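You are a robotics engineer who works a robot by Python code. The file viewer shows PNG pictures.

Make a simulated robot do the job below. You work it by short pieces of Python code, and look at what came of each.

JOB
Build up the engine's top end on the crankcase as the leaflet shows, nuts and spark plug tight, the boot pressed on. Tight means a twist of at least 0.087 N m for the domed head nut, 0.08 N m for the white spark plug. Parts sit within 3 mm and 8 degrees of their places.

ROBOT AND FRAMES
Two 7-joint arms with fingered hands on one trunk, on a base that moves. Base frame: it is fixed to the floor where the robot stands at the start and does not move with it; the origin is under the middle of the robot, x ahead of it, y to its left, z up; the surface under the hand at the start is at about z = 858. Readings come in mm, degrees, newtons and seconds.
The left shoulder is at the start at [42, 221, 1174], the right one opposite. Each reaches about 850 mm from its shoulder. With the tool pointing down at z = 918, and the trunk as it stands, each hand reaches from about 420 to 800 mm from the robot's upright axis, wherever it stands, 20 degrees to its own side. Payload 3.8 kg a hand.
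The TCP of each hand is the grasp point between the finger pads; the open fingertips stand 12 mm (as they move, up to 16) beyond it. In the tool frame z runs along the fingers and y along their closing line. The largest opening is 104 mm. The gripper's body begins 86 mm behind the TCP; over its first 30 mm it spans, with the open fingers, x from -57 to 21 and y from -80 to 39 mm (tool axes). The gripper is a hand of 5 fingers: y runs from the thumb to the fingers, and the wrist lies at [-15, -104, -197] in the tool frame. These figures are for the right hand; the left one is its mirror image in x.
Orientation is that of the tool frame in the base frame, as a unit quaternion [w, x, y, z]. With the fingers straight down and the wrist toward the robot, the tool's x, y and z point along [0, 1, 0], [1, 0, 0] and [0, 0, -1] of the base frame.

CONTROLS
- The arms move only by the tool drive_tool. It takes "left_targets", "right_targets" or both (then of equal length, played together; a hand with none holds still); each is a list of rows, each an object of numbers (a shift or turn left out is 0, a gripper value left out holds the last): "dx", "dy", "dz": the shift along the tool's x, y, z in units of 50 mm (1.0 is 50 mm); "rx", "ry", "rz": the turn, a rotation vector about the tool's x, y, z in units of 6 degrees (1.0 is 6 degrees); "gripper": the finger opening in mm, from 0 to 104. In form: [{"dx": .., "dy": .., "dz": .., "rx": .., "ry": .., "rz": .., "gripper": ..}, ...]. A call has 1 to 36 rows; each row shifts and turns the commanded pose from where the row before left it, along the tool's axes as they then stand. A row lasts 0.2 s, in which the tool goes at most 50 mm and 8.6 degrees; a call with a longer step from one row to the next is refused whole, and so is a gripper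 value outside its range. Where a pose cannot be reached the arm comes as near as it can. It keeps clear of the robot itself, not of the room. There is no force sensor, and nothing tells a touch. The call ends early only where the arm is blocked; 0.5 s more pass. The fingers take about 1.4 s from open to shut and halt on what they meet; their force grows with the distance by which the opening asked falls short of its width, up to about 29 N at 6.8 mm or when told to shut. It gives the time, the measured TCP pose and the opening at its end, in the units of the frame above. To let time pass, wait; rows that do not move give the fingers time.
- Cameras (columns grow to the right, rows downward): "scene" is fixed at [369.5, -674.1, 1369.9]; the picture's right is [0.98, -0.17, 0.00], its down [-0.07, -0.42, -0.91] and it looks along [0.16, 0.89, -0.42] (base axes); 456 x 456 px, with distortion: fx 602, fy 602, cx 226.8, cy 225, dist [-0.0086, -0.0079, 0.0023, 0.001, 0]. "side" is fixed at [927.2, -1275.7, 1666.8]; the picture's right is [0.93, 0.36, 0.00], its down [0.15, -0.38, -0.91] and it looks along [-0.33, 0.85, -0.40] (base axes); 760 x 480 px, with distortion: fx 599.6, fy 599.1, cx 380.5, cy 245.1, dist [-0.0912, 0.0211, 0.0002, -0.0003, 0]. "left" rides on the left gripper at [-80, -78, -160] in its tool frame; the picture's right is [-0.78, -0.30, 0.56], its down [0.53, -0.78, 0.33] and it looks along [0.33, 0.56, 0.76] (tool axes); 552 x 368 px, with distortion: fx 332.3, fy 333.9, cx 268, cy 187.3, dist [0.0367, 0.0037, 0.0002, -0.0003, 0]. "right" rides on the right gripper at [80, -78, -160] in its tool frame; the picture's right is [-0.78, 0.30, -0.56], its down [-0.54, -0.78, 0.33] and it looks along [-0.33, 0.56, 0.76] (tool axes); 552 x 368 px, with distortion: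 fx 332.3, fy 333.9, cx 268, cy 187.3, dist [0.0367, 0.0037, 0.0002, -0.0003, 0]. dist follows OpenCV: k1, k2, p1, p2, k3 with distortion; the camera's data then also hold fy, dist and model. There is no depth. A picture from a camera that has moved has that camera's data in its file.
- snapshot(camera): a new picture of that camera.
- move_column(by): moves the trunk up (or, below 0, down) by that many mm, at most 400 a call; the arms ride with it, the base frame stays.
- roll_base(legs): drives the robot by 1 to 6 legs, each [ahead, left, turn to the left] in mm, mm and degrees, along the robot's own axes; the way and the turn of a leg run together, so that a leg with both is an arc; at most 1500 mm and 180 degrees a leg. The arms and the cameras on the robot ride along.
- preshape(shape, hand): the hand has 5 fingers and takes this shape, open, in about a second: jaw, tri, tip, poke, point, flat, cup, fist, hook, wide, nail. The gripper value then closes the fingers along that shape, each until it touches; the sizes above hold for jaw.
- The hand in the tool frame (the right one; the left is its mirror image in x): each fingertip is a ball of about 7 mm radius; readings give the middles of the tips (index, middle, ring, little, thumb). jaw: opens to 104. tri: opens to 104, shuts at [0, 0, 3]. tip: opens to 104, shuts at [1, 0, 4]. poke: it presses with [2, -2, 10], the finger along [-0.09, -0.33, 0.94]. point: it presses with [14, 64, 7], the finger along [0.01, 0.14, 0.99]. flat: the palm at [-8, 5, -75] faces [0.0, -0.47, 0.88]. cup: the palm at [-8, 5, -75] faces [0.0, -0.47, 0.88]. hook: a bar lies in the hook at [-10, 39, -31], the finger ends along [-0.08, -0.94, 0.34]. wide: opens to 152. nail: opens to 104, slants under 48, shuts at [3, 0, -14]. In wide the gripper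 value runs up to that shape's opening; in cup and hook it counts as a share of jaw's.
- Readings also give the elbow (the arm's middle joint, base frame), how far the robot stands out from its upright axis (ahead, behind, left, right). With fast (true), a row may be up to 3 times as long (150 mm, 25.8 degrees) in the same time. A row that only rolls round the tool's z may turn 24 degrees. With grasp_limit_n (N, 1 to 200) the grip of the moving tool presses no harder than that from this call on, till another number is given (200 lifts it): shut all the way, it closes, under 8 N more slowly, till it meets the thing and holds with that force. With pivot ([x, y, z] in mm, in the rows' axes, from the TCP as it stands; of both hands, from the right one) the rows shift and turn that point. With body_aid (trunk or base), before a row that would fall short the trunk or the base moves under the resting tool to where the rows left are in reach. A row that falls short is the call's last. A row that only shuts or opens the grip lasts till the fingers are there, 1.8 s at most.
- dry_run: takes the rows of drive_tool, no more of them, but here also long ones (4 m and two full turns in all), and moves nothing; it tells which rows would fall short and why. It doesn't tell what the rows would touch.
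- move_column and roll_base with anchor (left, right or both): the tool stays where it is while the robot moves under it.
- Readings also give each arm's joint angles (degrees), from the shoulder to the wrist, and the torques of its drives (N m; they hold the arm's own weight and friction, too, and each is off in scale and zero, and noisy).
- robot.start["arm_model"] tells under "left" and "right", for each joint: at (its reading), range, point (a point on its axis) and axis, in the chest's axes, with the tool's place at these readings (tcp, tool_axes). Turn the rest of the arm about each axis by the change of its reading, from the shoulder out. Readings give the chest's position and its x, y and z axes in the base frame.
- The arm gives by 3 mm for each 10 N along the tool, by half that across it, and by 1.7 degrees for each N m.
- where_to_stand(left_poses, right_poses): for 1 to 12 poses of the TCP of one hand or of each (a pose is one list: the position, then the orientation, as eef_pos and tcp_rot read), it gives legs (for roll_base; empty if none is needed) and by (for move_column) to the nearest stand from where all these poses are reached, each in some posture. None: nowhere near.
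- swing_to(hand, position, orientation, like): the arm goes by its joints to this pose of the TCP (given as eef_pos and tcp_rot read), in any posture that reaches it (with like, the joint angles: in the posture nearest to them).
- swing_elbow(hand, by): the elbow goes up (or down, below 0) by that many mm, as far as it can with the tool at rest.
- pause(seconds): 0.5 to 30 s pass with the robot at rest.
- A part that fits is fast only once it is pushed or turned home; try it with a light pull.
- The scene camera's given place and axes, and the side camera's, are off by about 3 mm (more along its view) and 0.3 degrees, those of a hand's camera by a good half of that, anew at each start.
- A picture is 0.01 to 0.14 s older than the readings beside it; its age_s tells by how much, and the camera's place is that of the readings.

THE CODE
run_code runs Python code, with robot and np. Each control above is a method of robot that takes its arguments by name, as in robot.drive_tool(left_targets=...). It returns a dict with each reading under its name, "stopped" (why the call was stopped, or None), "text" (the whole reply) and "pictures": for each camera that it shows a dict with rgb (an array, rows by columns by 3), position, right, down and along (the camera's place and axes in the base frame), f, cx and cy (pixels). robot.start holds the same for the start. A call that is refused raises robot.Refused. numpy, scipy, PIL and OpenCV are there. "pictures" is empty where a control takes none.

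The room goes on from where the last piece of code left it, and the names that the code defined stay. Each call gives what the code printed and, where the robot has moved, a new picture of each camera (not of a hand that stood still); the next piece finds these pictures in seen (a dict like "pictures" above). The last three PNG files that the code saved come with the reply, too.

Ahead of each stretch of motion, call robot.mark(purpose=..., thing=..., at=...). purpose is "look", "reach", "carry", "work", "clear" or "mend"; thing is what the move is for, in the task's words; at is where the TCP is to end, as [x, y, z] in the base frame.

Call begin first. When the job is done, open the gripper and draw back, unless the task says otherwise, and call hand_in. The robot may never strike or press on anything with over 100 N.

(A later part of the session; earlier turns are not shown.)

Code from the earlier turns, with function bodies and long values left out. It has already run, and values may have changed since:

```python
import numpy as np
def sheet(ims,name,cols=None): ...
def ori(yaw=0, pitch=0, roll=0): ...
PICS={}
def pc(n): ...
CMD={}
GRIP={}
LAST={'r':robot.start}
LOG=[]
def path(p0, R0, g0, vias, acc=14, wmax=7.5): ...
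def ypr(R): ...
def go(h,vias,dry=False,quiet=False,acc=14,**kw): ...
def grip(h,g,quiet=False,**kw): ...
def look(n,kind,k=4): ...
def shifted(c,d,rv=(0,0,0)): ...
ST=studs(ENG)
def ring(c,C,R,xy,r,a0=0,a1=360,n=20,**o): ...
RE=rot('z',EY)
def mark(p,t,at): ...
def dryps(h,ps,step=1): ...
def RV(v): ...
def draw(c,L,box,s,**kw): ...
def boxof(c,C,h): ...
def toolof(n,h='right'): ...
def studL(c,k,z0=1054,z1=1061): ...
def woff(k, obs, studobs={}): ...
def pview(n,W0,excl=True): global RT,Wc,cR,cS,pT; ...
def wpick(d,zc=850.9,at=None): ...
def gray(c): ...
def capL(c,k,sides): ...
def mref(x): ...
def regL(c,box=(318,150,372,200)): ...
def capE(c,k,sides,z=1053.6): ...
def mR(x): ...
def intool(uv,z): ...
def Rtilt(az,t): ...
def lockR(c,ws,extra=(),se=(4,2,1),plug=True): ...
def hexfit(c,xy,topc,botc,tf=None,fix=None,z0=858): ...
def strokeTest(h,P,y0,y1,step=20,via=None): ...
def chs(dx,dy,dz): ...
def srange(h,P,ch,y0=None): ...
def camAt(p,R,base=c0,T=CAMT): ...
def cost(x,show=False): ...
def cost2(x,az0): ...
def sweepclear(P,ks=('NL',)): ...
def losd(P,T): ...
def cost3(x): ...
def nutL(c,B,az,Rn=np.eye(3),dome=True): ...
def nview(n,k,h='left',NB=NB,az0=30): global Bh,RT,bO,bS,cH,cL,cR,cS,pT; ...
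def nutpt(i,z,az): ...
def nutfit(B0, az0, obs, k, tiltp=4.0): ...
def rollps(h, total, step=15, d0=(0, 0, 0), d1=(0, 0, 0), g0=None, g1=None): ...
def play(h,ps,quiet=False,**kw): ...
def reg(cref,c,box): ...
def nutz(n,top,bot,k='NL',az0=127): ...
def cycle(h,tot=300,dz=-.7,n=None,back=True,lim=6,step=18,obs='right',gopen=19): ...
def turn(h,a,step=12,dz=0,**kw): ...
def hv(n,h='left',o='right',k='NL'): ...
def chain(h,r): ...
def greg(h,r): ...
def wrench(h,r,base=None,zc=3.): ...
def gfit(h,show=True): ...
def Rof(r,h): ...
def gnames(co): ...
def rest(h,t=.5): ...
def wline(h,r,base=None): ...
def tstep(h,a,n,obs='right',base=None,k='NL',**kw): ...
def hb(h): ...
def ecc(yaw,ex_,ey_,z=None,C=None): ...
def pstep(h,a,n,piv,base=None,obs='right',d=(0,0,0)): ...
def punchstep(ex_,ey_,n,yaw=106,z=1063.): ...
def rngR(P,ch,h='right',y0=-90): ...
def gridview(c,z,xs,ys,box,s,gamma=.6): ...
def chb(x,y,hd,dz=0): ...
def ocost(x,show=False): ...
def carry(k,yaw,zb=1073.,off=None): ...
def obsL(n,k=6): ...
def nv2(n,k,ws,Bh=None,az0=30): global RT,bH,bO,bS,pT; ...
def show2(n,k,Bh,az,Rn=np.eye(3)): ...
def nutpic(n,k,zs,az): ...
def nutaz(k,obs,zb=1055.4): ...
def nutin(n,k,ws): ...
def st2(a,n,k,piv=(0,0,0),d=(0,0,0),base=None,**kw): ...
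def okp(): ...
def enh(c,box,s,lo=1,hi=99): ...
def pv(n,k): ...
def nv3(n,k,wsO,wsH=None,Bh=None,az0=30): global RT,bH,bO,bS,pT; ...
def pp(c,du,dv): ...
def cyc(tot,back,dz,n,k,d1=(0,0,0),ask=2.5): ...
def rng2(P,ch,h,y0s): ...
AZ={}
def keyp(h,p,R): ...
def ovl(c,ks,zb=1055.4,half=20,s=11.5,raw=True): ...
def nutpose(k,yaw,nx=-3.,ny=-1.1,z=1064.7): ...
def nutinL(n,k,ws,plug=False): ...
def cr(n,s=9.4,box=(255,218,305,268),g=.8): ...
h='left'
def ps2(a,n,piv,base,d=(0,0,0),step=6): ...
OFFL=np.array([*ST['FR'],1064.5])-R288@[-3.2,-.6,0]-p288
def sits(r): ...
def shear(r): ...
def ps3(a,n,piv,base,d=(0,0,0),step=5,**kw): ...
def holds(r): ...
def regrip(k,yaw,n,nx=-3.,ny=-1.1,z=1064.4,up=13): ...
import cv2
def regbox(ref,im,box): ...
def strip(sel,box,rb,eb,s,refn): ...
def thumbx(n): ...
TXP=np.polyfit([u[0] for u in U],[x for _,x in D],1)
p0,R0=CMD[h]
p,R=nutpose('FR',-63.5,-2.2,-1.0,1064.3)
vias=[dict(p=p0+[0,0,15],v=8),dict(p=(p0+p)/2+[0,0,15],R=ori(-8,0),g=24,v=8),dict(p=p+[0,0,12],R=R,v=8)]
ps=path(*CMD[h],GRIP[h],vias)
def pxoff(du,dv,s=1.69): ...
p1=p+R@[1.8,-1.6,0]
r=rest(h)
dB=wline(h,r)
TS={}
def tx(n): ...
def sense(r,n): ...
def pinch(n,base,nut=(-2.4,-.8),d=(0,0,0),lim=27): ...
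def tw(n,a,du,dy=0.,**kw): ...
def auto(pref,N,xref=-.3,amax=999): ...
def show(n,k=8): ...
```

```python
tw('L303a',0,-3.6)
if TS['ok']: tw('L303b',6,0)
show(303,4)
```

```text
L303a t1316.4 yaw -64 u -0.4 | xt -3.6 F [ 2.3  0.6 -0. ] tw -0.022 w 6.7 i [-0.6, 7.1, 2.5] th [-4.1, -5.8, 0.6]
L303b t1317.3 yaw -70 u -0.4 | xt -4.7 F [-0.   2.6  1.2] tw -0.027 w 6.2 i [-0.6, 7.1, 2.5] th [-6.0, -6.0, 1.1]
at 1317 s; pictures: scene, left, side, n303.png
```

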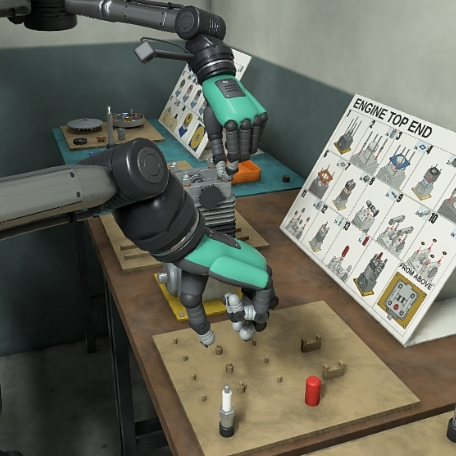

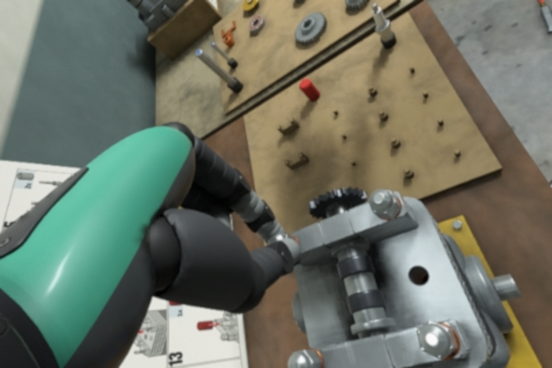

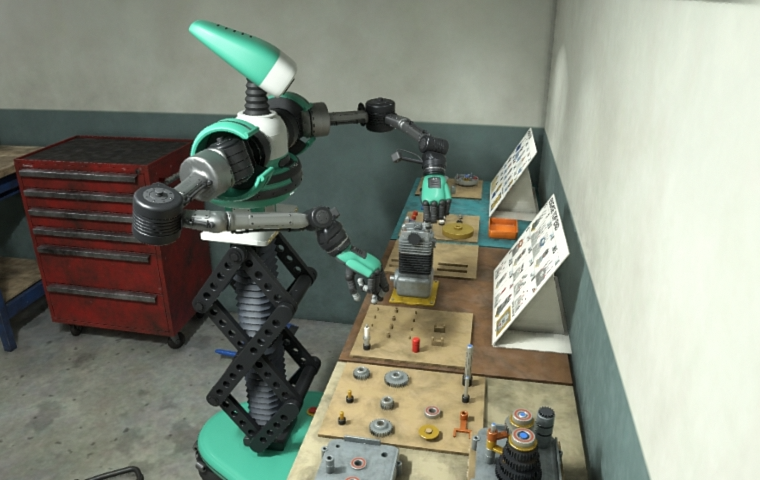

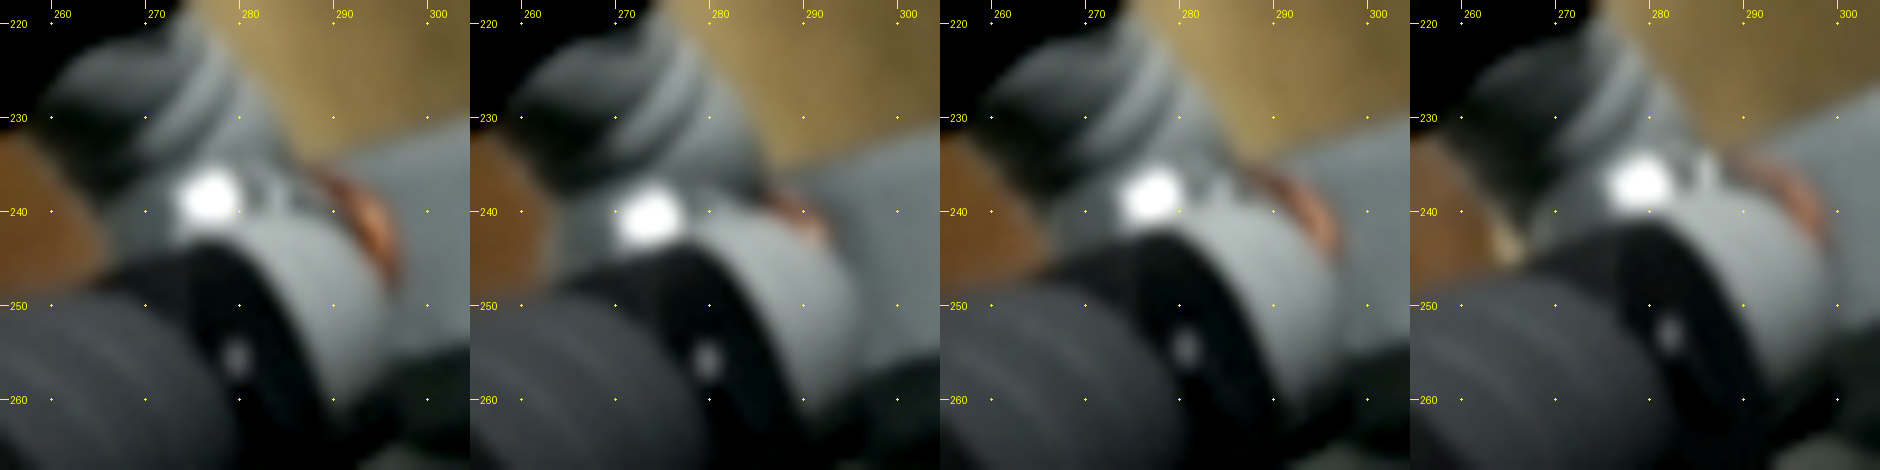

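```python
c=look('L304','left',8); cs=shifted(look('S304','scene',10),[-.15,-1.48,.63])
bL,Ls=lockR(c,['NR','FL'],plug=True,se=(4,2,1))
pT,RT=toolof('L304','left'); pT=pT+bL['position']-c['position']; print('tcp',pT,'off',pT-CMD[h][0],'nut in tool',RT.T@(np.array([*ST['FR'],1061])-pT))
t=np.array(LAST['r']['left_fingertips']); P_=[pT+RT@t[0],pT+RT@t[4]]; print(P_)
th=np.linspace(0,2*np.pi,40)
def ball(c,P,r=7): return (c,P+r*(np.cos(th)[:,None]*c['right']+np.sin(th)[:,None]*c['down']))
M=np.array([*ST['FR'],1066.])
L1=[ball(cs,P) for P in P_]+[(l[0],l[1]) for l in [ring(cs,np.array([*ST[k],1054.8]),RE,(0,0),7.0) for k in('FR','NR')]]
L2=[ball(bL,P) for P in P_]+nutL(bL,np.array([*ST['FR'],1055.3]),33)
sheet([draw(cs,[],tuple(boxof(cs,M,22)),14,gamma=.8),draw(cs,L1,tuple(boxof(cs,M,22)),14,gamma=.8),draw(bL,L2,tuple(boxof(bL,M,30)),10,gamma=.7)],'n304.png',3)
dB1=wrench('left',LOG[308][3])[2]
for i in range(309,316): wline('left',LOG[i][3],dB1)
```

```text
fit [ 1.43 -0.93 -1.24 -0.01 -0.03  0.  ] sd [0.45 0.43 0.64 0.12 0.12 0.11]
 line res [-0.15, -0.09, -0.1]
tcp [ 514.65  157.13 1063.01] off [ 2.64  1.33 -1.09] nut in tool [-4.33 -0.02  2.  ]
[array([ 516.57,  150.26, 1060.53]), array([ 506.93,  160.65, 1061.88])]
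991.1 yaw 87 w 27.2 F [-0.2 -0.   0.2] Mxy [ 0. -0.] twist 0.027 [0.0, 19.5, 3.2] [9.4, -4.0, -47.3] [0.2, -20.8, 3.1] z 1063.3
992.9 yaw 87 w 10.1 F [-0.8 -0.3 -1. ] Mxy [-0.01 -0.01] twist 0.036 [-2.2, 10.2, 3.0] [8.2, -4.5, -52.2] [-0.2, -10.3, 1.4] z 1063.0
993.4 yaw 88 w 10.0 F [-1.9 -0.4 -1.2] Mxy [-0.   -0.01] twist 0.054 [-2.7, 9.6, 4.8] [7.5, -2.8, -55.5] [-1.1, -11.4, 2.1] z 1064.4
994.2 yaw 73 w 10.0 F [-2.9  0.2  0. ] Mxy [-0.   -0.01] twist 0.13 [-2.6, 11.2, 3.7] [7.7, -3.5, -58.7] [-2.7, -11.6, 2.3] z 1064.5
994.8 yaw 73 w 10.0 F [-3.1  0.   0. ] Mxy [-0.   -0.01] twist 0.092 [-2.6, 11.2, 3.7] [7.7, -3.5, -58.7] [-2.7, -11.6, 2.3] z 1064.5
995.7 yaw 61 w 8.3 F [ 9.3 -1.7 -1.9] Mxy [-0.  0.] twist -0.087 [-1.8, 3.7, 0.8] [7.7, -3.5, -58.7] [-2.8, -3.5, -0.3] z 1064.6
996.2 yaw 61 w 8.2 F [ 9.3 -1.8 -1.9] Mxy [0.   0.01] twist -0.066 [-3.5, 4.0, 1.6] [7.7, -3.5, -58.7] [-3.8, -3.4, -0.2] z 1064.0
at 1317 s; pictures: n304.png
```

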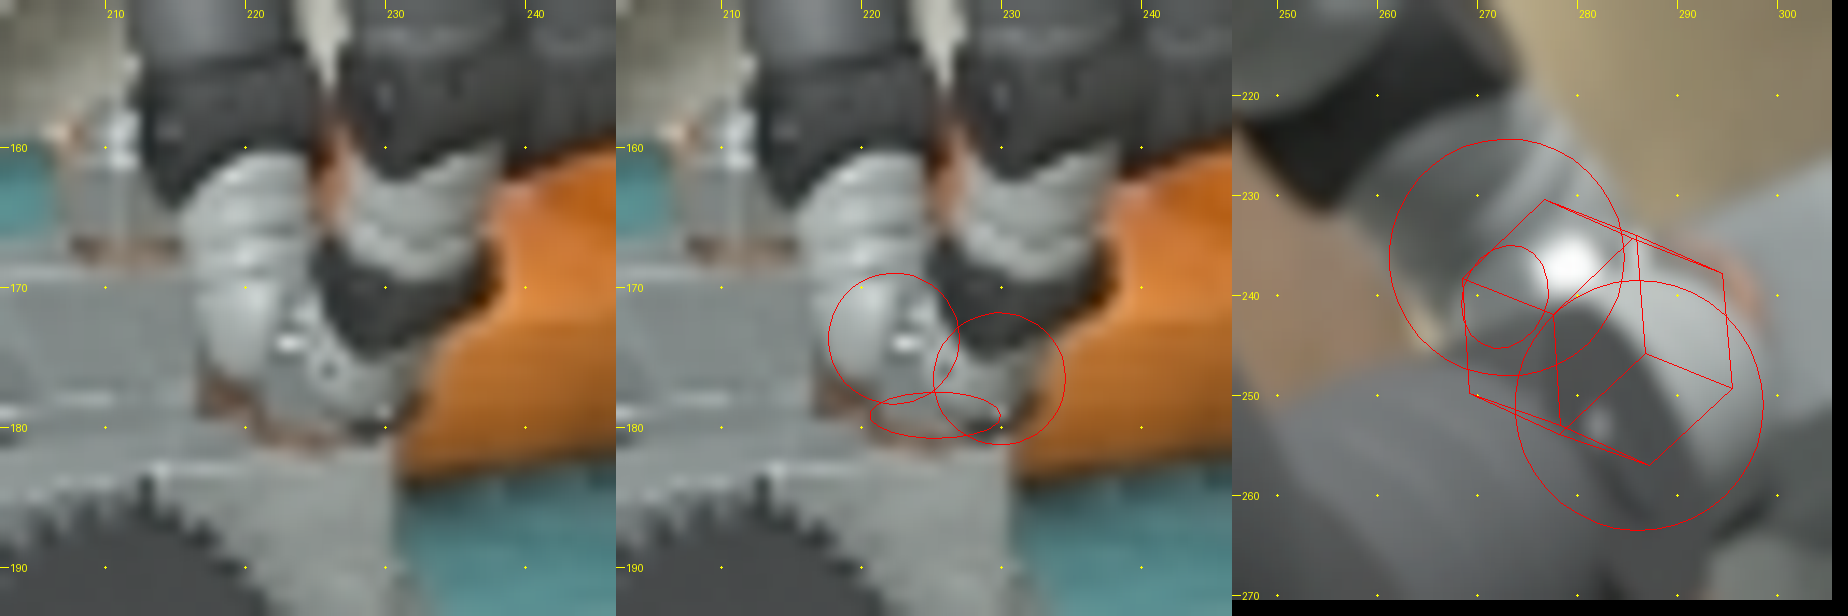

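```python
b_=wrench('right',LOG[374][3])[2]
for i in range(374,404):
    e=LOG[i]; print(i,'ask',e[2],e[3]['right_shape'],end=' ');
    if i==382: b_=wrench('right',e[3])[2]
    wline('right',e[3],b_)
b_=wrench('left',LOG[265][3])[2]
for i in list(range(265,276))+list(range(297,305)):
    e=LOG[i]; print(i,'ask',e[2],e[3]['left_shape'],end=' ')
    if i==297: b_=wrench('left',e[3])[2]
    wline('left',e[3],b_)
```

```text
374 ask 26 tip 1096.5 yaw 13 w 26.5 F [0. 0. 0.] Mxy [0. 0.] twist -0.0 [-0.5, 20.4, 5.1] [-8.3, -4.1, -46.3] [0.4, -20.8, 1.6] z 1064.1
375 ask 20 tip 1097.4 yaw 13 w 19.2 F [-0.2 -1.4 -4.2] Mxy [-0.01 -0.01] twist 0.046 [0.8, 15.5, 4.1] [-9.1, -3.6, -47.8] [-0.1, -17.1, 2.9] z 1065.0
376 ask 0 tip 1098.7 yaw 13 w 0.6 F [-0.1 -2.5 -1.3] Mxy [ 0. -0.] twist 0.034 [0.0, 6.8, 3.8] [-9.3, -3.1, -48.7] [0.4, -9.1, 3.1] z 1065.1
377 ask 0 tip 1099.2 yaw 13 w 0.1 F [-2.  -4.5 -3. ] Mxy [0. 0.] twist 0.043 [2.0, 5.1, 3.8] [-8.6, -3.3, -52.1] [-3.9, -9.5, 1.6] z 1066.6
378 ask 0 tip 1100.4 yaw -12 w 0.1 F [-4.2 -5.1 -2.8] Mxy [ 0.01 -0.  ] twist 0.009 [2.3, 4.9, 5.2] [-8.8, -2.8, -58.8] [-5.6, -8.3, 2.7] z 1065.4
379 ask 0 tip 1101.0 yaw -12 w 0.1 F [-2.4 -4.1 -2.1] Mxy [-0. -0.] twist 0.036 [2.3, 4.9, 5.2] [-8.5, -1.9, -59.0] [-5.6, -8.3, 2.7] z 1065.5
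380 ask 20 tip 1102.8 yaw -12 w 19.5 F [ 0.3 -1.4 -4.2] Mxy [0. 0.] twist 0.064 [0.0, 16.9, 3.7] [-8.4, -2.4, -47.9] [-0.3, -18.1, 2.9] z 1064.6
381 ask 20 tip 1104.4 yaw 19 w 19.4 F [-0.3 -1.1 -4.7] Mxy [-0.01 -0.  ] twist 0.073 [0.9, 17.2, 5.0] [-8.6, -2.9, -47.2] [-0.3, -18.1, 2.9] z 1065.8
382 ask 20 tip 1105.0 yaw 19 w 19.4 F [0. 0. 0.] Mxy [0. 0.] twist -0.0 [0.9, 17.2, 5.0] [-8.6, -2.9, -47.2] [-0.3, -18.1, 2.9] z 1065.8
383 ask 8 tip 1106.6 yaw 19 w 8.9 F [ 1.1 -1.  -0.5] Mxy [0. 0.] twist 0.008 [0.5, 7.8, 2.7] [-8.8, -3.1, -48.8] [0.7, -9.3, 1.6] z 1064.4
384 ask 8 tip 1107.1 yaw 19 w 6.4 F [-0.4 -2.6 -1.5] Mxy [0.01 0.  ] twist -0.055 [0.6, 7.8, 4.4] [-9.6, -3.0, -54.7] [-0.1, -10.2, 1.9] z 1064.6
385 ask 8 tip 1108.3 yaw -5 w 5.0 F [-2.7 -3.4  2.2] Mxy [ 0.01 -0.  ] twist -0.054 [1.0, 9.1, 4.5] [-8.7, -3.4, -50.3] [0.2, -10.1, 3.7] z 1064.9
386 ask 8 tip 1108.9 yaw -5 w 6.0 F [-1.  -2.2  1.1] Mxy [0. 0.] twist 0.025 [1.0, 9.1, 4.5] [-8.9, -3.4, -51.3] [0.3, -10.5, 2.4] z 1064.5
387 ask 8 tip 1110.0 yaw -29 w 6.8 F [-2.3 -2.4  0.5] Mxy [ 0. -0.] twist 0.053 [1.2, 10.0, 4.0] [-9.0, -4.3, -48.9] [0.0, -10.4, 3.3] z 1063.4
388 ask 8 tip 1110.6 yaw -29 w 4.8 F [-1.6 -2.3  0.1] Mxy [0. 0.] twist -0.039 [0.9, 10.5, 5.3] [-9.1, -3.2, -48.1] [0.0, -10.4, 3.3] z 1063.6
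389 ask 8 tip 1111.6 yaw -53 w 4.8 F [ 1.1 -2.   0.5] Mxy [ 0.01 -0.01] twist -0.041 [1.4, 9.8, 5.0] [-9.1, -3.2, -48.1] [0.1, -12.5, 2.8] z 1063.7
390 ask 8 tip 1112.2 yaw -52 w 4.7 F [ 0.2 -1.8 -0.2] Mxy [ 0.01 -0.  ] twist -0.027 [1.4, 9.8, 5.0] [-9.1, -3.2, -48.1] [0.5, -11.2, 2.5] z 1063.8
391 ask 4.5 tip 1113.2 yaw -52 w 6.6 F [ 0.3 -0.8 -0.8] Mxy [ 0. -0.] twist -0.029 [0.9, 9.2, 4.1] [-9.4, -3.2, -47.5] [1.1, -10.5, 1.5] z 1065.3
392 ask 4.5 tip 1113.7 yaw -52 w 5.1 F [ 0.3 -1.7 -1.3] Mxy [ 0. -0.] twist 0.01 [0.9, 7.0, 4.7] [-9.3, -2.4, -50.4] [1.0, -8.1, 1.6] z 1062.8
393 ask 4.5 tip 1114.6 yaw -67 w 5.3 F [-0.8 -1.5 -1.5] Mxy [ 0. -0.] twist 0.036 [1.5, 9.6, 3.7] [-7.9, -3.2, -52.3] [0.3, -10.1, 2.5] z 1063.3
394 ask 4.5 tip 1115.1 yaw -67 w 5.2 F [ 0.4 -1.  -1.6] Mxy [0.01 0.  ] twist 0.033 [1.2, 6.8, 3.8] [-7.9, -3.2, -52.3] [-0.4, -8.6, 2.5] z 1063.1
395 ask 4.5 tip 1116.1 yaw -81 w 5.4 F [-1.3 -2.  -1.2] Mxy [ 0.01 -0.  ] twist -0.032 [2.3, 9.4, 4.4] [-9.5, -3.8, -51.4] [-0.3, -9.9, 3.1] z 1063.9
396 ask 4.5 tip 1116.6 yaw -81 w 5.3 F [-1.7 -1.8 -2. ] Mxy [ 0.01 -0.  ] twist -0.005 [1.1, 8.9, 3.8] [-9.3, -3.3, -53.3] [-0.3, -9.9, 3.1] z 1064.2
397 ask 4.5 tip 1117.3 yaw -95 w 5.3 F [-0.8 -1.3 -1.3] Mxy [ 0. -0.] twist 0.04 [1.1, 8.9, 3.8] [-9.3, -3.3, -53.3] [-0.6, -10.7, 2.2] z 1065.4
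398 ask 4.5 tip 1117.8 yaw -95 w 5.3 F [-0.6 -1.1 -1.1] Mxy [ 0.01 -0.01] twist -0.02 [1.1, 8.9, 3.8] [-9.3, -3.3, -53.3] [-0.6, -10.7, 2.2] z 1065.5
399 ask 4.5 tip 1118.7 yaw -112 w 5.2 F [ 1.4 -2.   1.6] Mxy [ 0.01 -0.  ] twist -0.033 [1.2, 7.7, 3.9] [-9.3, -3.3, -53.3] [1.9, -9.8, 3.4] z 1064.7
400 ask 4.5 tip 1119.3 yaw -111 w 6.7 F [ 0.6 -1.9 -1.1] Mxy [ 0. -0.] twist 0.0 [1.2, 7.7, 3.9] [-9.4, -3.8, -51.5] [-0.4, -9.4, 1.8] z 1064.4
401 ask 0 tip 1120.1 yaw -111 w 2.8 F [-0.5 -3.9  2.6] Mxy [ 0.01 -0.01] twist -0.014 [0.6, 7.3, 4.3] [-9.1, -2.7, -55.7] [0.0, -7.3, 2.2] z 1064.7
402 ask 0 tip 1120.7 yaw -112 w 1.2 F [-2.4 -3.4 -0.8] Mxy [ 0. -0.] twist 0.018 [1.7, 5.1, 2.8] [-9.1, -1.7, -58.6] [-5.0, -5.8, 0.4] z 1065.0
403 ask 22 tip 1122.2 yaw -111 w 25.1 F [ 0.2 -0.5 -1.2] Mxy [ 0.01 -0.01] twist -0.009 [-0.3, 17.4, 4.5] [-7.8, -3.0, -50.3] [0.5, -18.8, 2.0] z 1064.9
265 ask 19 tri 954.6 yaw 95 w 19.8 F [0. 0. 0.] Mxy [0. 0.] twist -0.0 [-8.9, 15.8, 4.5] [8.3, 16.4, 3.6] [0.2, -18.0, 3.5] z 1065.2
266 ask 1 tri 956.2 yaw 95 w 4.7 F [-0.7  0.7 -0.4] Mxy [-0.  0.] twist -0.027 [-8.1, 7.0, 2.8] [8.0, 9.0, 3.6] [-0.5, -8.0, 3.1] z 1064.4
267 ask 1 tri 956.7 yaw 95 w 3.6 F [-0.4  1.   0. ] Mxy [-0.01 -0.  ] twist -0.035 [-7.8, 5.0, 3.0] [8.6, 8.4, 3.7] [-0.5, -8.0, 3.1] z 1064.6
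268 ask 1 tri 957.6 yaw 75 w 3.4 F [-1.   0.5  0.1] Mxy [-0. -0.] twist -0.011 [-7.6, 7.8, 3.8] [9.0, 7.5, 3.2] [-2.6, -7.0, 2.6] z 1064.4
269 ask 1 tri 958.1 yaw 75 w 3.8 F [-1.   0.4  0.2] Mxy [-0.  0.] twist -0.023 [-8.2, 6.8, 3.5] [9.0, 7.5, 3.2] [-2.1, -7.4, 1.4] z 1064.4
270 ask 1 tri 959.0 yaw 55 w 3.8 F [-3.2  0.9  0.8] Mxy [-0.   -0.01] twist 0.001 [-8.2, 6.8, 3.5] [9.0, 7.5, 3.2] [-1.1, -7.1, 2.2] z 1064.4
271 ask 1 tri 959.5 yaw 55 w 3.8 F [-2.6  0.9  1. ] Mxy [-0.01 -0.  ] twist 0.013 [-8.2, 6.8, 3.5] [9.0, 7.5, 3.2] [1.0, -6.9, 1.1] z 1064.7
272 ask 1 tri 959.9 yaw 55 w 3.3 F [-1.7  1.2 -3. ] Mxy [-0.   -0.01] twist 0.016 [-8.2, 6.8, 3.5] [9.0, 7.5, 3.2] [1.0, -6.9, 1.1] z 1065.1
273 ask 1 tri 960.4 yaw 55 w 3.1 F [-2.3  1.4 -2.6] Mxy [-0.01 -0.01] twist 0.008 [-8.2, 6.8, 3.5] [10.0, 7.2, 3.8] [1.4, -7.3, 2.4] z 1065.4
274 ask 1 tri 960.9 yaw 55 w 4.2 F [-2.   1.4 -2.9] Mxy [-0.01 -0.  ] twist -0.015 [-7.4, 5.8, 3.2] [10.1, 7.1, 3.6] [0.9, -6.9, 1.6] z 1065.2
275 ask 1 tri 961.4 yaw 55 w 3.5 F [-1.9  1.5 -2.8] Mxy [-0.01 -0.01] twist 0.014 [-7.4, 5.8, 3.2] [10.6, 7.1, 4.0] [0.9, -6.9, 1.6] z 1065.3
297 ask 19 tri 979.1 yaw 100 w 20.8 F [0. 0. 0.] Mxy [0. 0.] twist -0.0 [-8.9, 17.2, 3.4] [8.5, 17.1, 3.4] [-0.5, -18.5, 2.7] z 1064.2
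298 ask 19 tri 979.6 yaw 100 w 20.8 F [-0.4 -0.   0.5] Mxy [ 0. -0.] twist -0.002 [-8.9, 17.2, 3.4] [8.5, 17.1, 3.4] [-0.5, -18.5, 2.7] z 1063.4
299 ask 1 tri 981.0 yaw 100 w 0.2 F [2.4 1.6 4.5] Mxy [0.   0.01] twist 0.01 [-9.4, 3.8, 4.0] [8.9, 11.3, 3.5] [-0.1, -8.1, 4.1] z 1066.3
300 ask 1 tri 981.5 yaw 100 w 0.2 F [0.9 4.4 2.1] Mxy [ 0. -0.] twist -0.03 [-7.7, -5.1, 1.2] [9.0, 8.0, 2.9] [-0.4, -2.8, 2.5] z 1064.5
301 ask 1 tri 982.6 yaw 85 w 0.2 F [ 0.3  8.2 -1. ] Mxy [-0.   -0.01] twist 0.082 [-5.7, -7.3, 0.8] [9.5, 0.7, 2.0] [2.5, -0.8, 0.8] z 1064.8
302 ask 1 tri 983.1 yaw 85 w 0.2 F [ 0.   8.2 -0.4] Mxy [-0.   -0.01] twist 0.05 [-5.7, -7.3, 0.8] [9.5, 0.7, 2.0] [2.5, -0.8, 0.8] z 1064.8
303 ask 1 tri 984.0 yaw 70 w 0.2 F [-2.6  8.5 -0.5] Mxy [-0.   -0.01] twist 0.084 [-6.1, -7.2, 0.2] [7.9, 1.6, 0.3] [2.6, -1.3, 0.8] z 1064.0
304 ask 1 tri 984.5 yaw 70 w 0.2 F [-2.8  7.8 -0.6] Mxy [-0.01 -0.01] twist 0.076 [-6.1, -7.2, 0.2] [7.9, 1.6, 0.3] [2.6, -1.3, 0.8] z 1064.0
at 1317 s; pictures: none, as the robot has not moved
```

```python
names=[n for n,(k,c) in PICS.items() if k=='right' and n[1:4].isdigit() and 214<=int(n[1:4])<=232]; print(names)
ims=[]
for n in names:
    c=pc(n); M=np.array([*ST['NL'],1061.]); im=draw(enh(c,tuple(int(v) for v in boxof(c,M,10)),1,1,99),[],tuple(boxof(c,M,22)),5.3,gamma=.8); ims.append(im)
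sheet(ims,'n304b.png',8)
```

```text
['R214', 'O215a', 'O215b', 'O215c', 'O215d', 'R216', 'R217', 'R218', 'R219', 'R220', 'O221a', 'O221b', 'O221c', 'O222', 'O223a', 'O223_7', 'O223_12', 'O223_16', 'O223_20', 'O224_4', 'O224_8', 'O225', 'O226a', 'O226b', 'O226c', 'O227', 'O228', 'O229a', 'O229b', 'O229c', 'O230', 'O231a', 'O231b', 'O231c', 'O231d', 'O231e', 'O231f', 'O231g', 'O232']
at 1317 s; pictures: n304b.png
```

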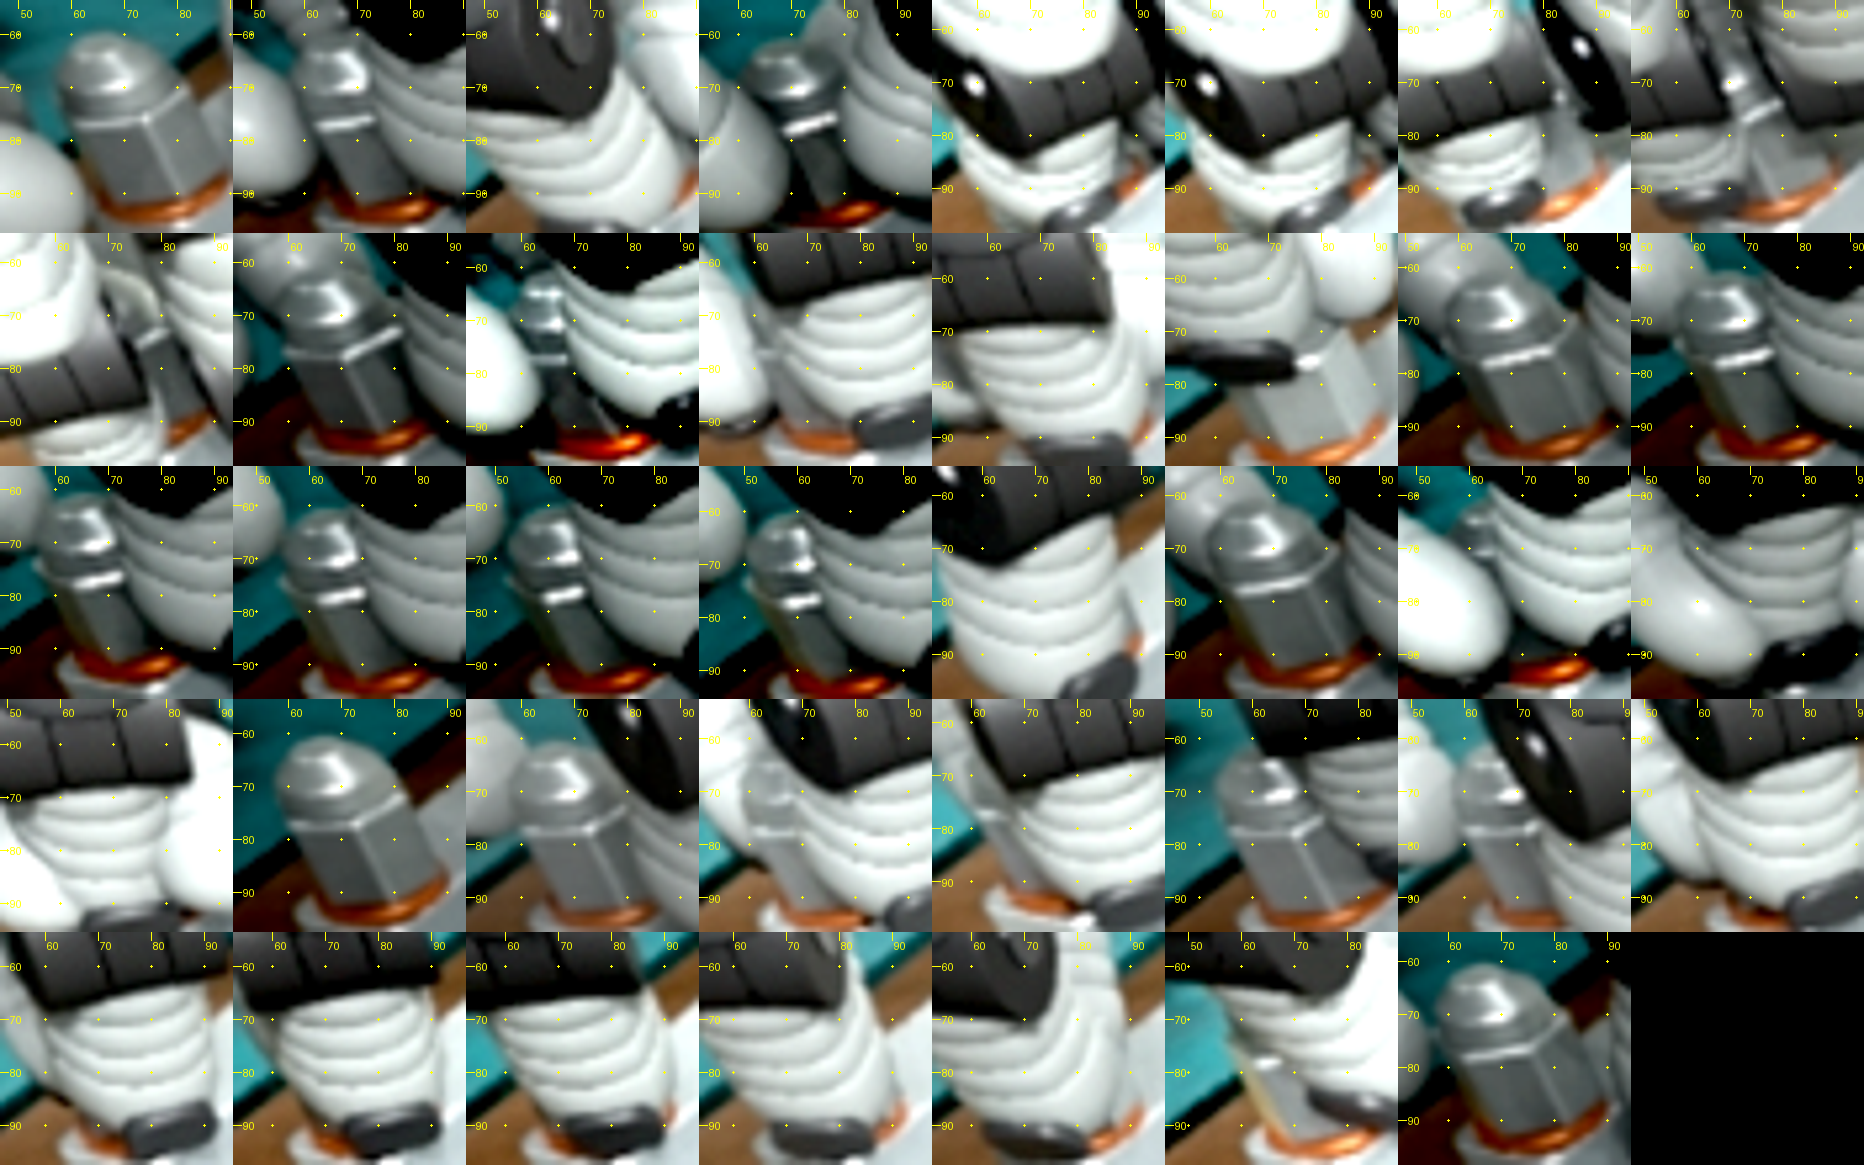

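```python
b_=wrench('left',LOG[283][3])[2]
for i in range(283,298):
    e=LOG[i]; d=e[3]
    if e[0]!='left' or not d.get('rest'): continue
    v=Rof(d,'left').T@(np.array([*ST['NL'],1060])-d['left_eef_pos']); print(i,'nut',v.round(1),end=' '); wline('left',d,b_)
b_=wrench('left',LOG[335][3])[2]
for i in (337,339,341):
    d=LOG[i][3]; v=Rof(d,'left').T@(np.array([*ST['NL'],1060])-d['left_eef_pos']); print(i,'nut',v.round(1),end=' '); wline('left',d,b_)
ref=pc('O223a')['rgb'].astype(np.float32); ims=[]
for n in ['O223a','O223_7','O223_12','O223_16','O223_20','O224_4','O221a','O229a','O231a','O233a','O233b','O233c']:
    c=pc(n); x0,y0,x1,y1=(40,96,100,125)
    g0=ref[y0:y1,x0+14:x1]; m=cv2.matchTemplate(cv2.resize(c['rgb'][y0-8:y1+8,x0-6:x1+12].astype(np.float32),None,fx=4,fy=4,interpolation=cv2.INTER_CUBIC),cv2.resize(g0,None,fx=4,fy=4,interpolation=cv2.INTER_CUBIC),cv2.TM_CCOEFF_NORMED)
    j,i=np.unravel_index(m.argmax(),m.shape); dx,dy=i/4-20,j/4-8
    c2=dict(c); c2['rgb']=cv2.warpAffine(c['rgb'],np.float32([[1,0,-dx],[0,1,-dy]]),(552,368),flags=cv2.INTER_CUBIC)
    ims.append(draw(enh(c2,(58,60,100,100),1,1,99),[],(52,52,108,104),8.3,gamma=.7))
sheet(ims,'n304c.png',4)
```

```text
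283 nut [1.1 1.1 6.2] 968.0 yaw 100 w 19.4 F [0. 0. 0.] Mxy [0. 0.] twist -0.0 [-8.6, 15.6, 4.4] [8.5, 17.1, 3.4] [-0.5, -17.7, 2.8] z 1066.2
285 nut [-0.5 -5.7  5.7] 969.3 yaw 100 w 19.5 F [0.3 0.5 0.2] Mxy [-0.  0.] twist -0.039 [-8.6, 15.6, 4.4] [8.5, 17.1, 3.4] [-0.5, -17.7, 2.8] z 1065.7
287 nut [ 1.2 -9.   6.2] 970.8 yaw 100 w 18.5 F [0.3 3.7 0.3] Mxy [-0.01 -0.  ] twist -0.024 [-8.6, 15.6, 4.4] [8.5, 17.1, 3.4] [0.1, -19.5, 4.0] z 1066.1
289 nut [  0.8 -10.8   6.3] 972.0 yaw 100 w 20.8 F [ 1.2  8.3 -1.6] Mxy [-0.01  0.  ] twist -0.012 [-8.6, 15.6, 4.4] [8.5, 17.1, 3.4] [-0.2, -22.2, 2.7] z 1066.2
291 nut [ -0.2 -11.2   6.6] 973.3 yaw 100 w 19.1 F [ 2.1 13.8 -2.6] Mxy [-0.01  0.  ] twist 0.026 [-8.6, 15.6, 4.4] [8.5, 17.1, 3.4] [-0.2, -20.6, 3.2] z 1066.5
293 nut [-1.9 -9.7  7. ] 974.6 yaw 100 w 18.9 F [ 5.3 16.4 -4. ] Mxy [-0.01  0.  ] twist 0.018 [-8.6, 15.6, 4.4] [8.5, 17.1, 3.4] [-0.5, -18.7, 3.3] z 1066.9
295 nut [-10.2 -16.5   5.1] 976.5 yaw 100 w 20.8 F [-1.9  0.5  0. ] Mxy [-0.01 -0.01] twist -0.046 [-8.6, 15.6, 4.4] [8.5, 17.1, 3.4] [-0.8, -22.5, 3.6] z 1065.1
297 nut [0.7 1.5 4.2] 979.1 yaw 100 w 20.8 F [ 0.  -0.1  0.1] Mxy [-0.01 -0.  ] twist -0.037 [-8.9, 17.2, 3.4] [8.5, 17.1, 3.4] [-0.5, -18.5, 2.7] z 1064.2
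337 nut [ -3.6 -14.3   5.7] 1015.3 yaw 106 w 26.7 F [ 0.4  6.2 -1.5] Mxy [-0.01 -0.  ] twist -0.033 [0.1, 20.0, 3.3] [8.6, -4.7, -47.2] [0.2, -25.2, 4.0] z 1065.6
339 nut [ -3.4 -18.7   6.2] 1016.8 yaw 106 w 27.6 F [ 0.8 16.6 -4. ] Mxy [-0.01 -0.  ] twist 0.005 [0.1, 20.0, 3.3] [8.6, -4.7, -47.2] [1.3, -28.1, 4.3] z 1066.0
341 nut [ -1.4 -22.4   5.1] 1018.2 yaw 106 w 27.4 F [ 1.5 23.9 -4.9] Mxy [-0.01 -0.01] twist 0.065 [0.1, 20.0, 3.3] [8.6, -4.7, -47.2] [1.2, -30.5, 3.9] z 1064.7
at 1317 s; pictures: n304c.png
```

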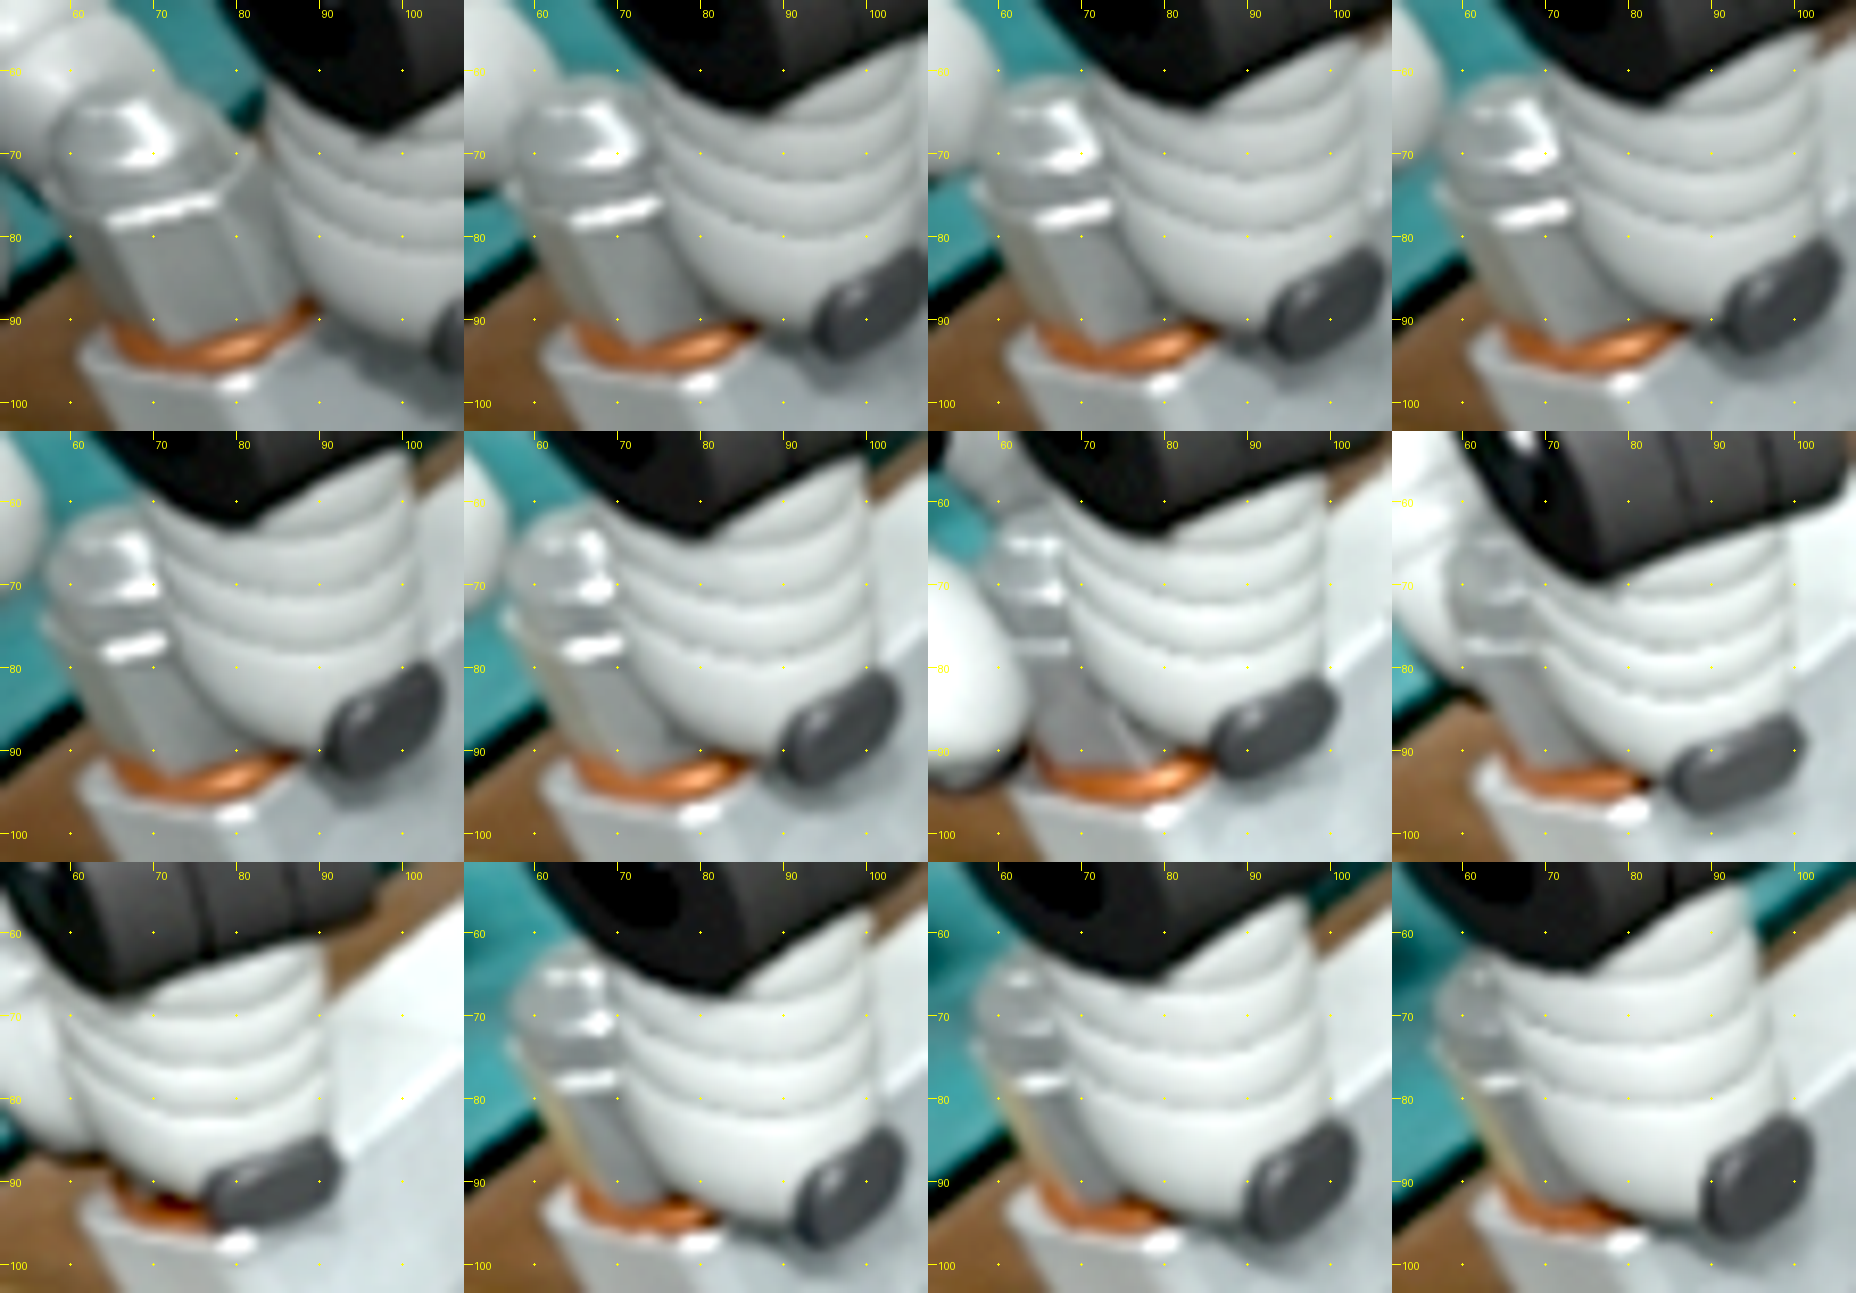

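```python
print([LOG[i][3]['left_eef_pos'][2] for i in range(len(LOG)-7,len(LOG))])
mark('mend','domed head nut',CMD[h][0]+[0,0,1.8])
r=grip(h,24,quiet=True)
off=pT-CMD[h][0]; R=ori(-56,0); p=np.array([*ST['FR'],1064.9])-R@[-3.3,-1.0,0]-off
r=go(h,[dict(p=p,R=R,v=3)],quiet=True); r=rest(h); dB=wline(h,r)
c=look('L305',h,8); bL,Ls=lockR(c,['NR','FL'],plug=True,se=(4,2,1))
pT,RT=toolof('L305','left'); pT=pT+bL['position']-c['position']; print('tcp',pT,'off',pT-CMD[h][0],'nut in tool',RT.T@(np.array([*ST['FR'],1061])-pT))
sheet([cr('L305'),cr('L301'),cr('H230')],'n305.png',3)
```

```text
[1063.1, 1063.2, 1062.9, 1062.9, 1063.6, 1064.8, 1065.4]
1320.4 yaw -56 w 24.4 F [-0.   0.3  0.4] Mxy [ 0. -0.] twist 0.04 [-0.1, 18.5, 3.5] [9.3, -4.5, -47.1] [0.5, -20.5, 3.6] z 1066.2
fit [ 1.77 -0.28 -3.55 -0.   -0.06 -0.04] sd [0.49 0.42 0.73 0.12 0.13 0.12]
 line res [-0.08, -0.14, 0.03]
tcp [ 514.2   156.58 1063.02] off [ 2.95  1.26 -2.97] nut in tool [-3.51 -1.24  2.02]
at 1320 s; pictures: scene, left, side, n305.png
```

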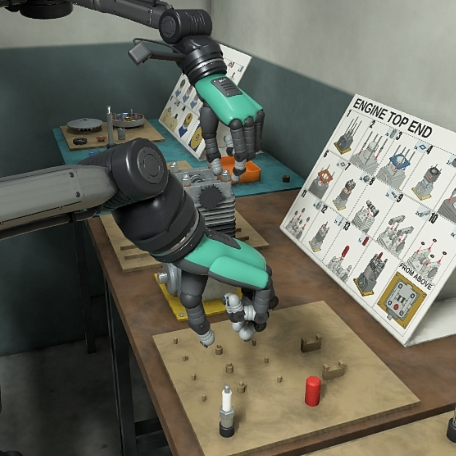

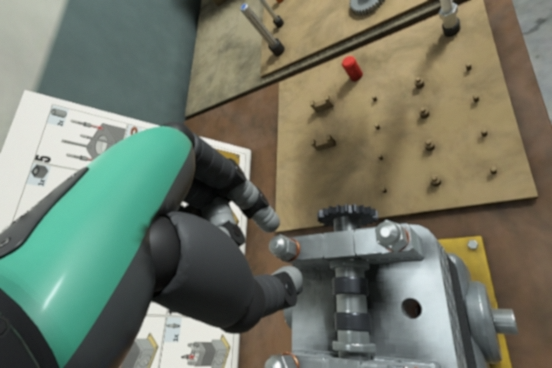

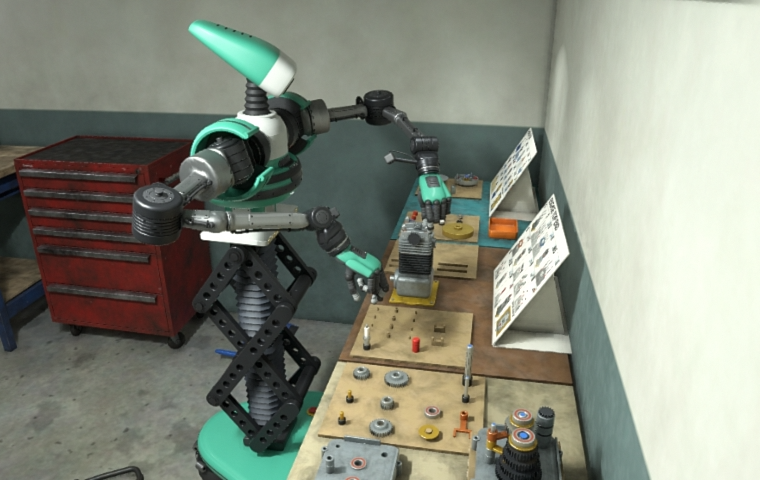

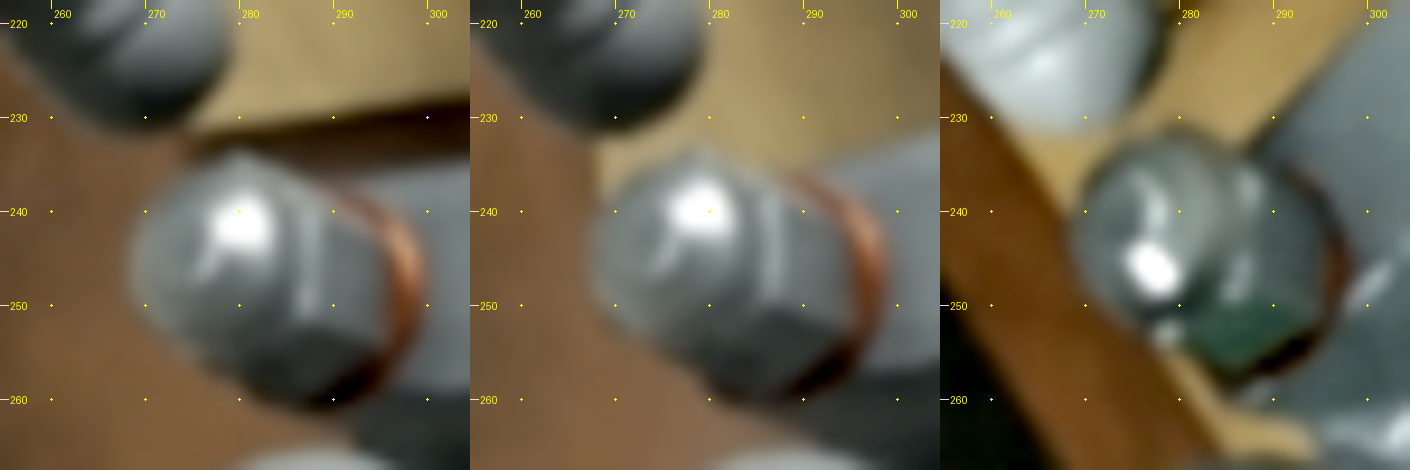

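```python
mark('work','domed head nut',CMD[h][0]+off)
p,R=CMD[h]; p1=p+R@[0,-1.4,.5]; R1=ori(-53.5,0)
r=play(h,[(p1,R1,24),(p1,R1,0)],quiet=True,grasp_limit_n=27)
TS.update(base=dB,u=0.,C=p1+R1@[-2.6,-.8,0],ims=[],a=0.); sense(r,'L306')
r=rest(h); sense(r,'L306a')
if TS['ok']:
    r=ps3(10,'L306b',(-1,-9,0),dB,step=6); sense(r,'L306b')
show(306)
```

```text
L306 t1322.3 yaw -54 u 0.0 | xt -1.2 F [-0.3 -2.7 -1.1] tw -0.025 w 6.4 i [-1.4, 9.8, 4.1] th [0.1, -10.1, 1.8]
L306a t1322.8 yaw -54 u 0.0 | xt -1.2 F [-0.2 -2.7 -0.8] tw -0.032 w 6.0 i [-1.4, 9.8, 4.1] th [0.1, -10.1, 1.8]
1324.2 yaw -63 w 6.0 F [-2.4 -4.  -1.4] Mxy [ 0. -0.] twist 0.015 [-1.4, 9.8, 4.1] [8.1, -1.6, -58.8] [-1.9, -9.8, 2.0] z 1064.5
L306b t1324.2 yaw -64 u 0.0 | xt -2.5 F [-2.4 -4.  -1.4] tw 0.015 w 6.0 i [-1.4, 9.8, 4.1] th [-1.9, -9.8, 2.0]
at 1324 s; pictures: scene, left, side, n306.png
```

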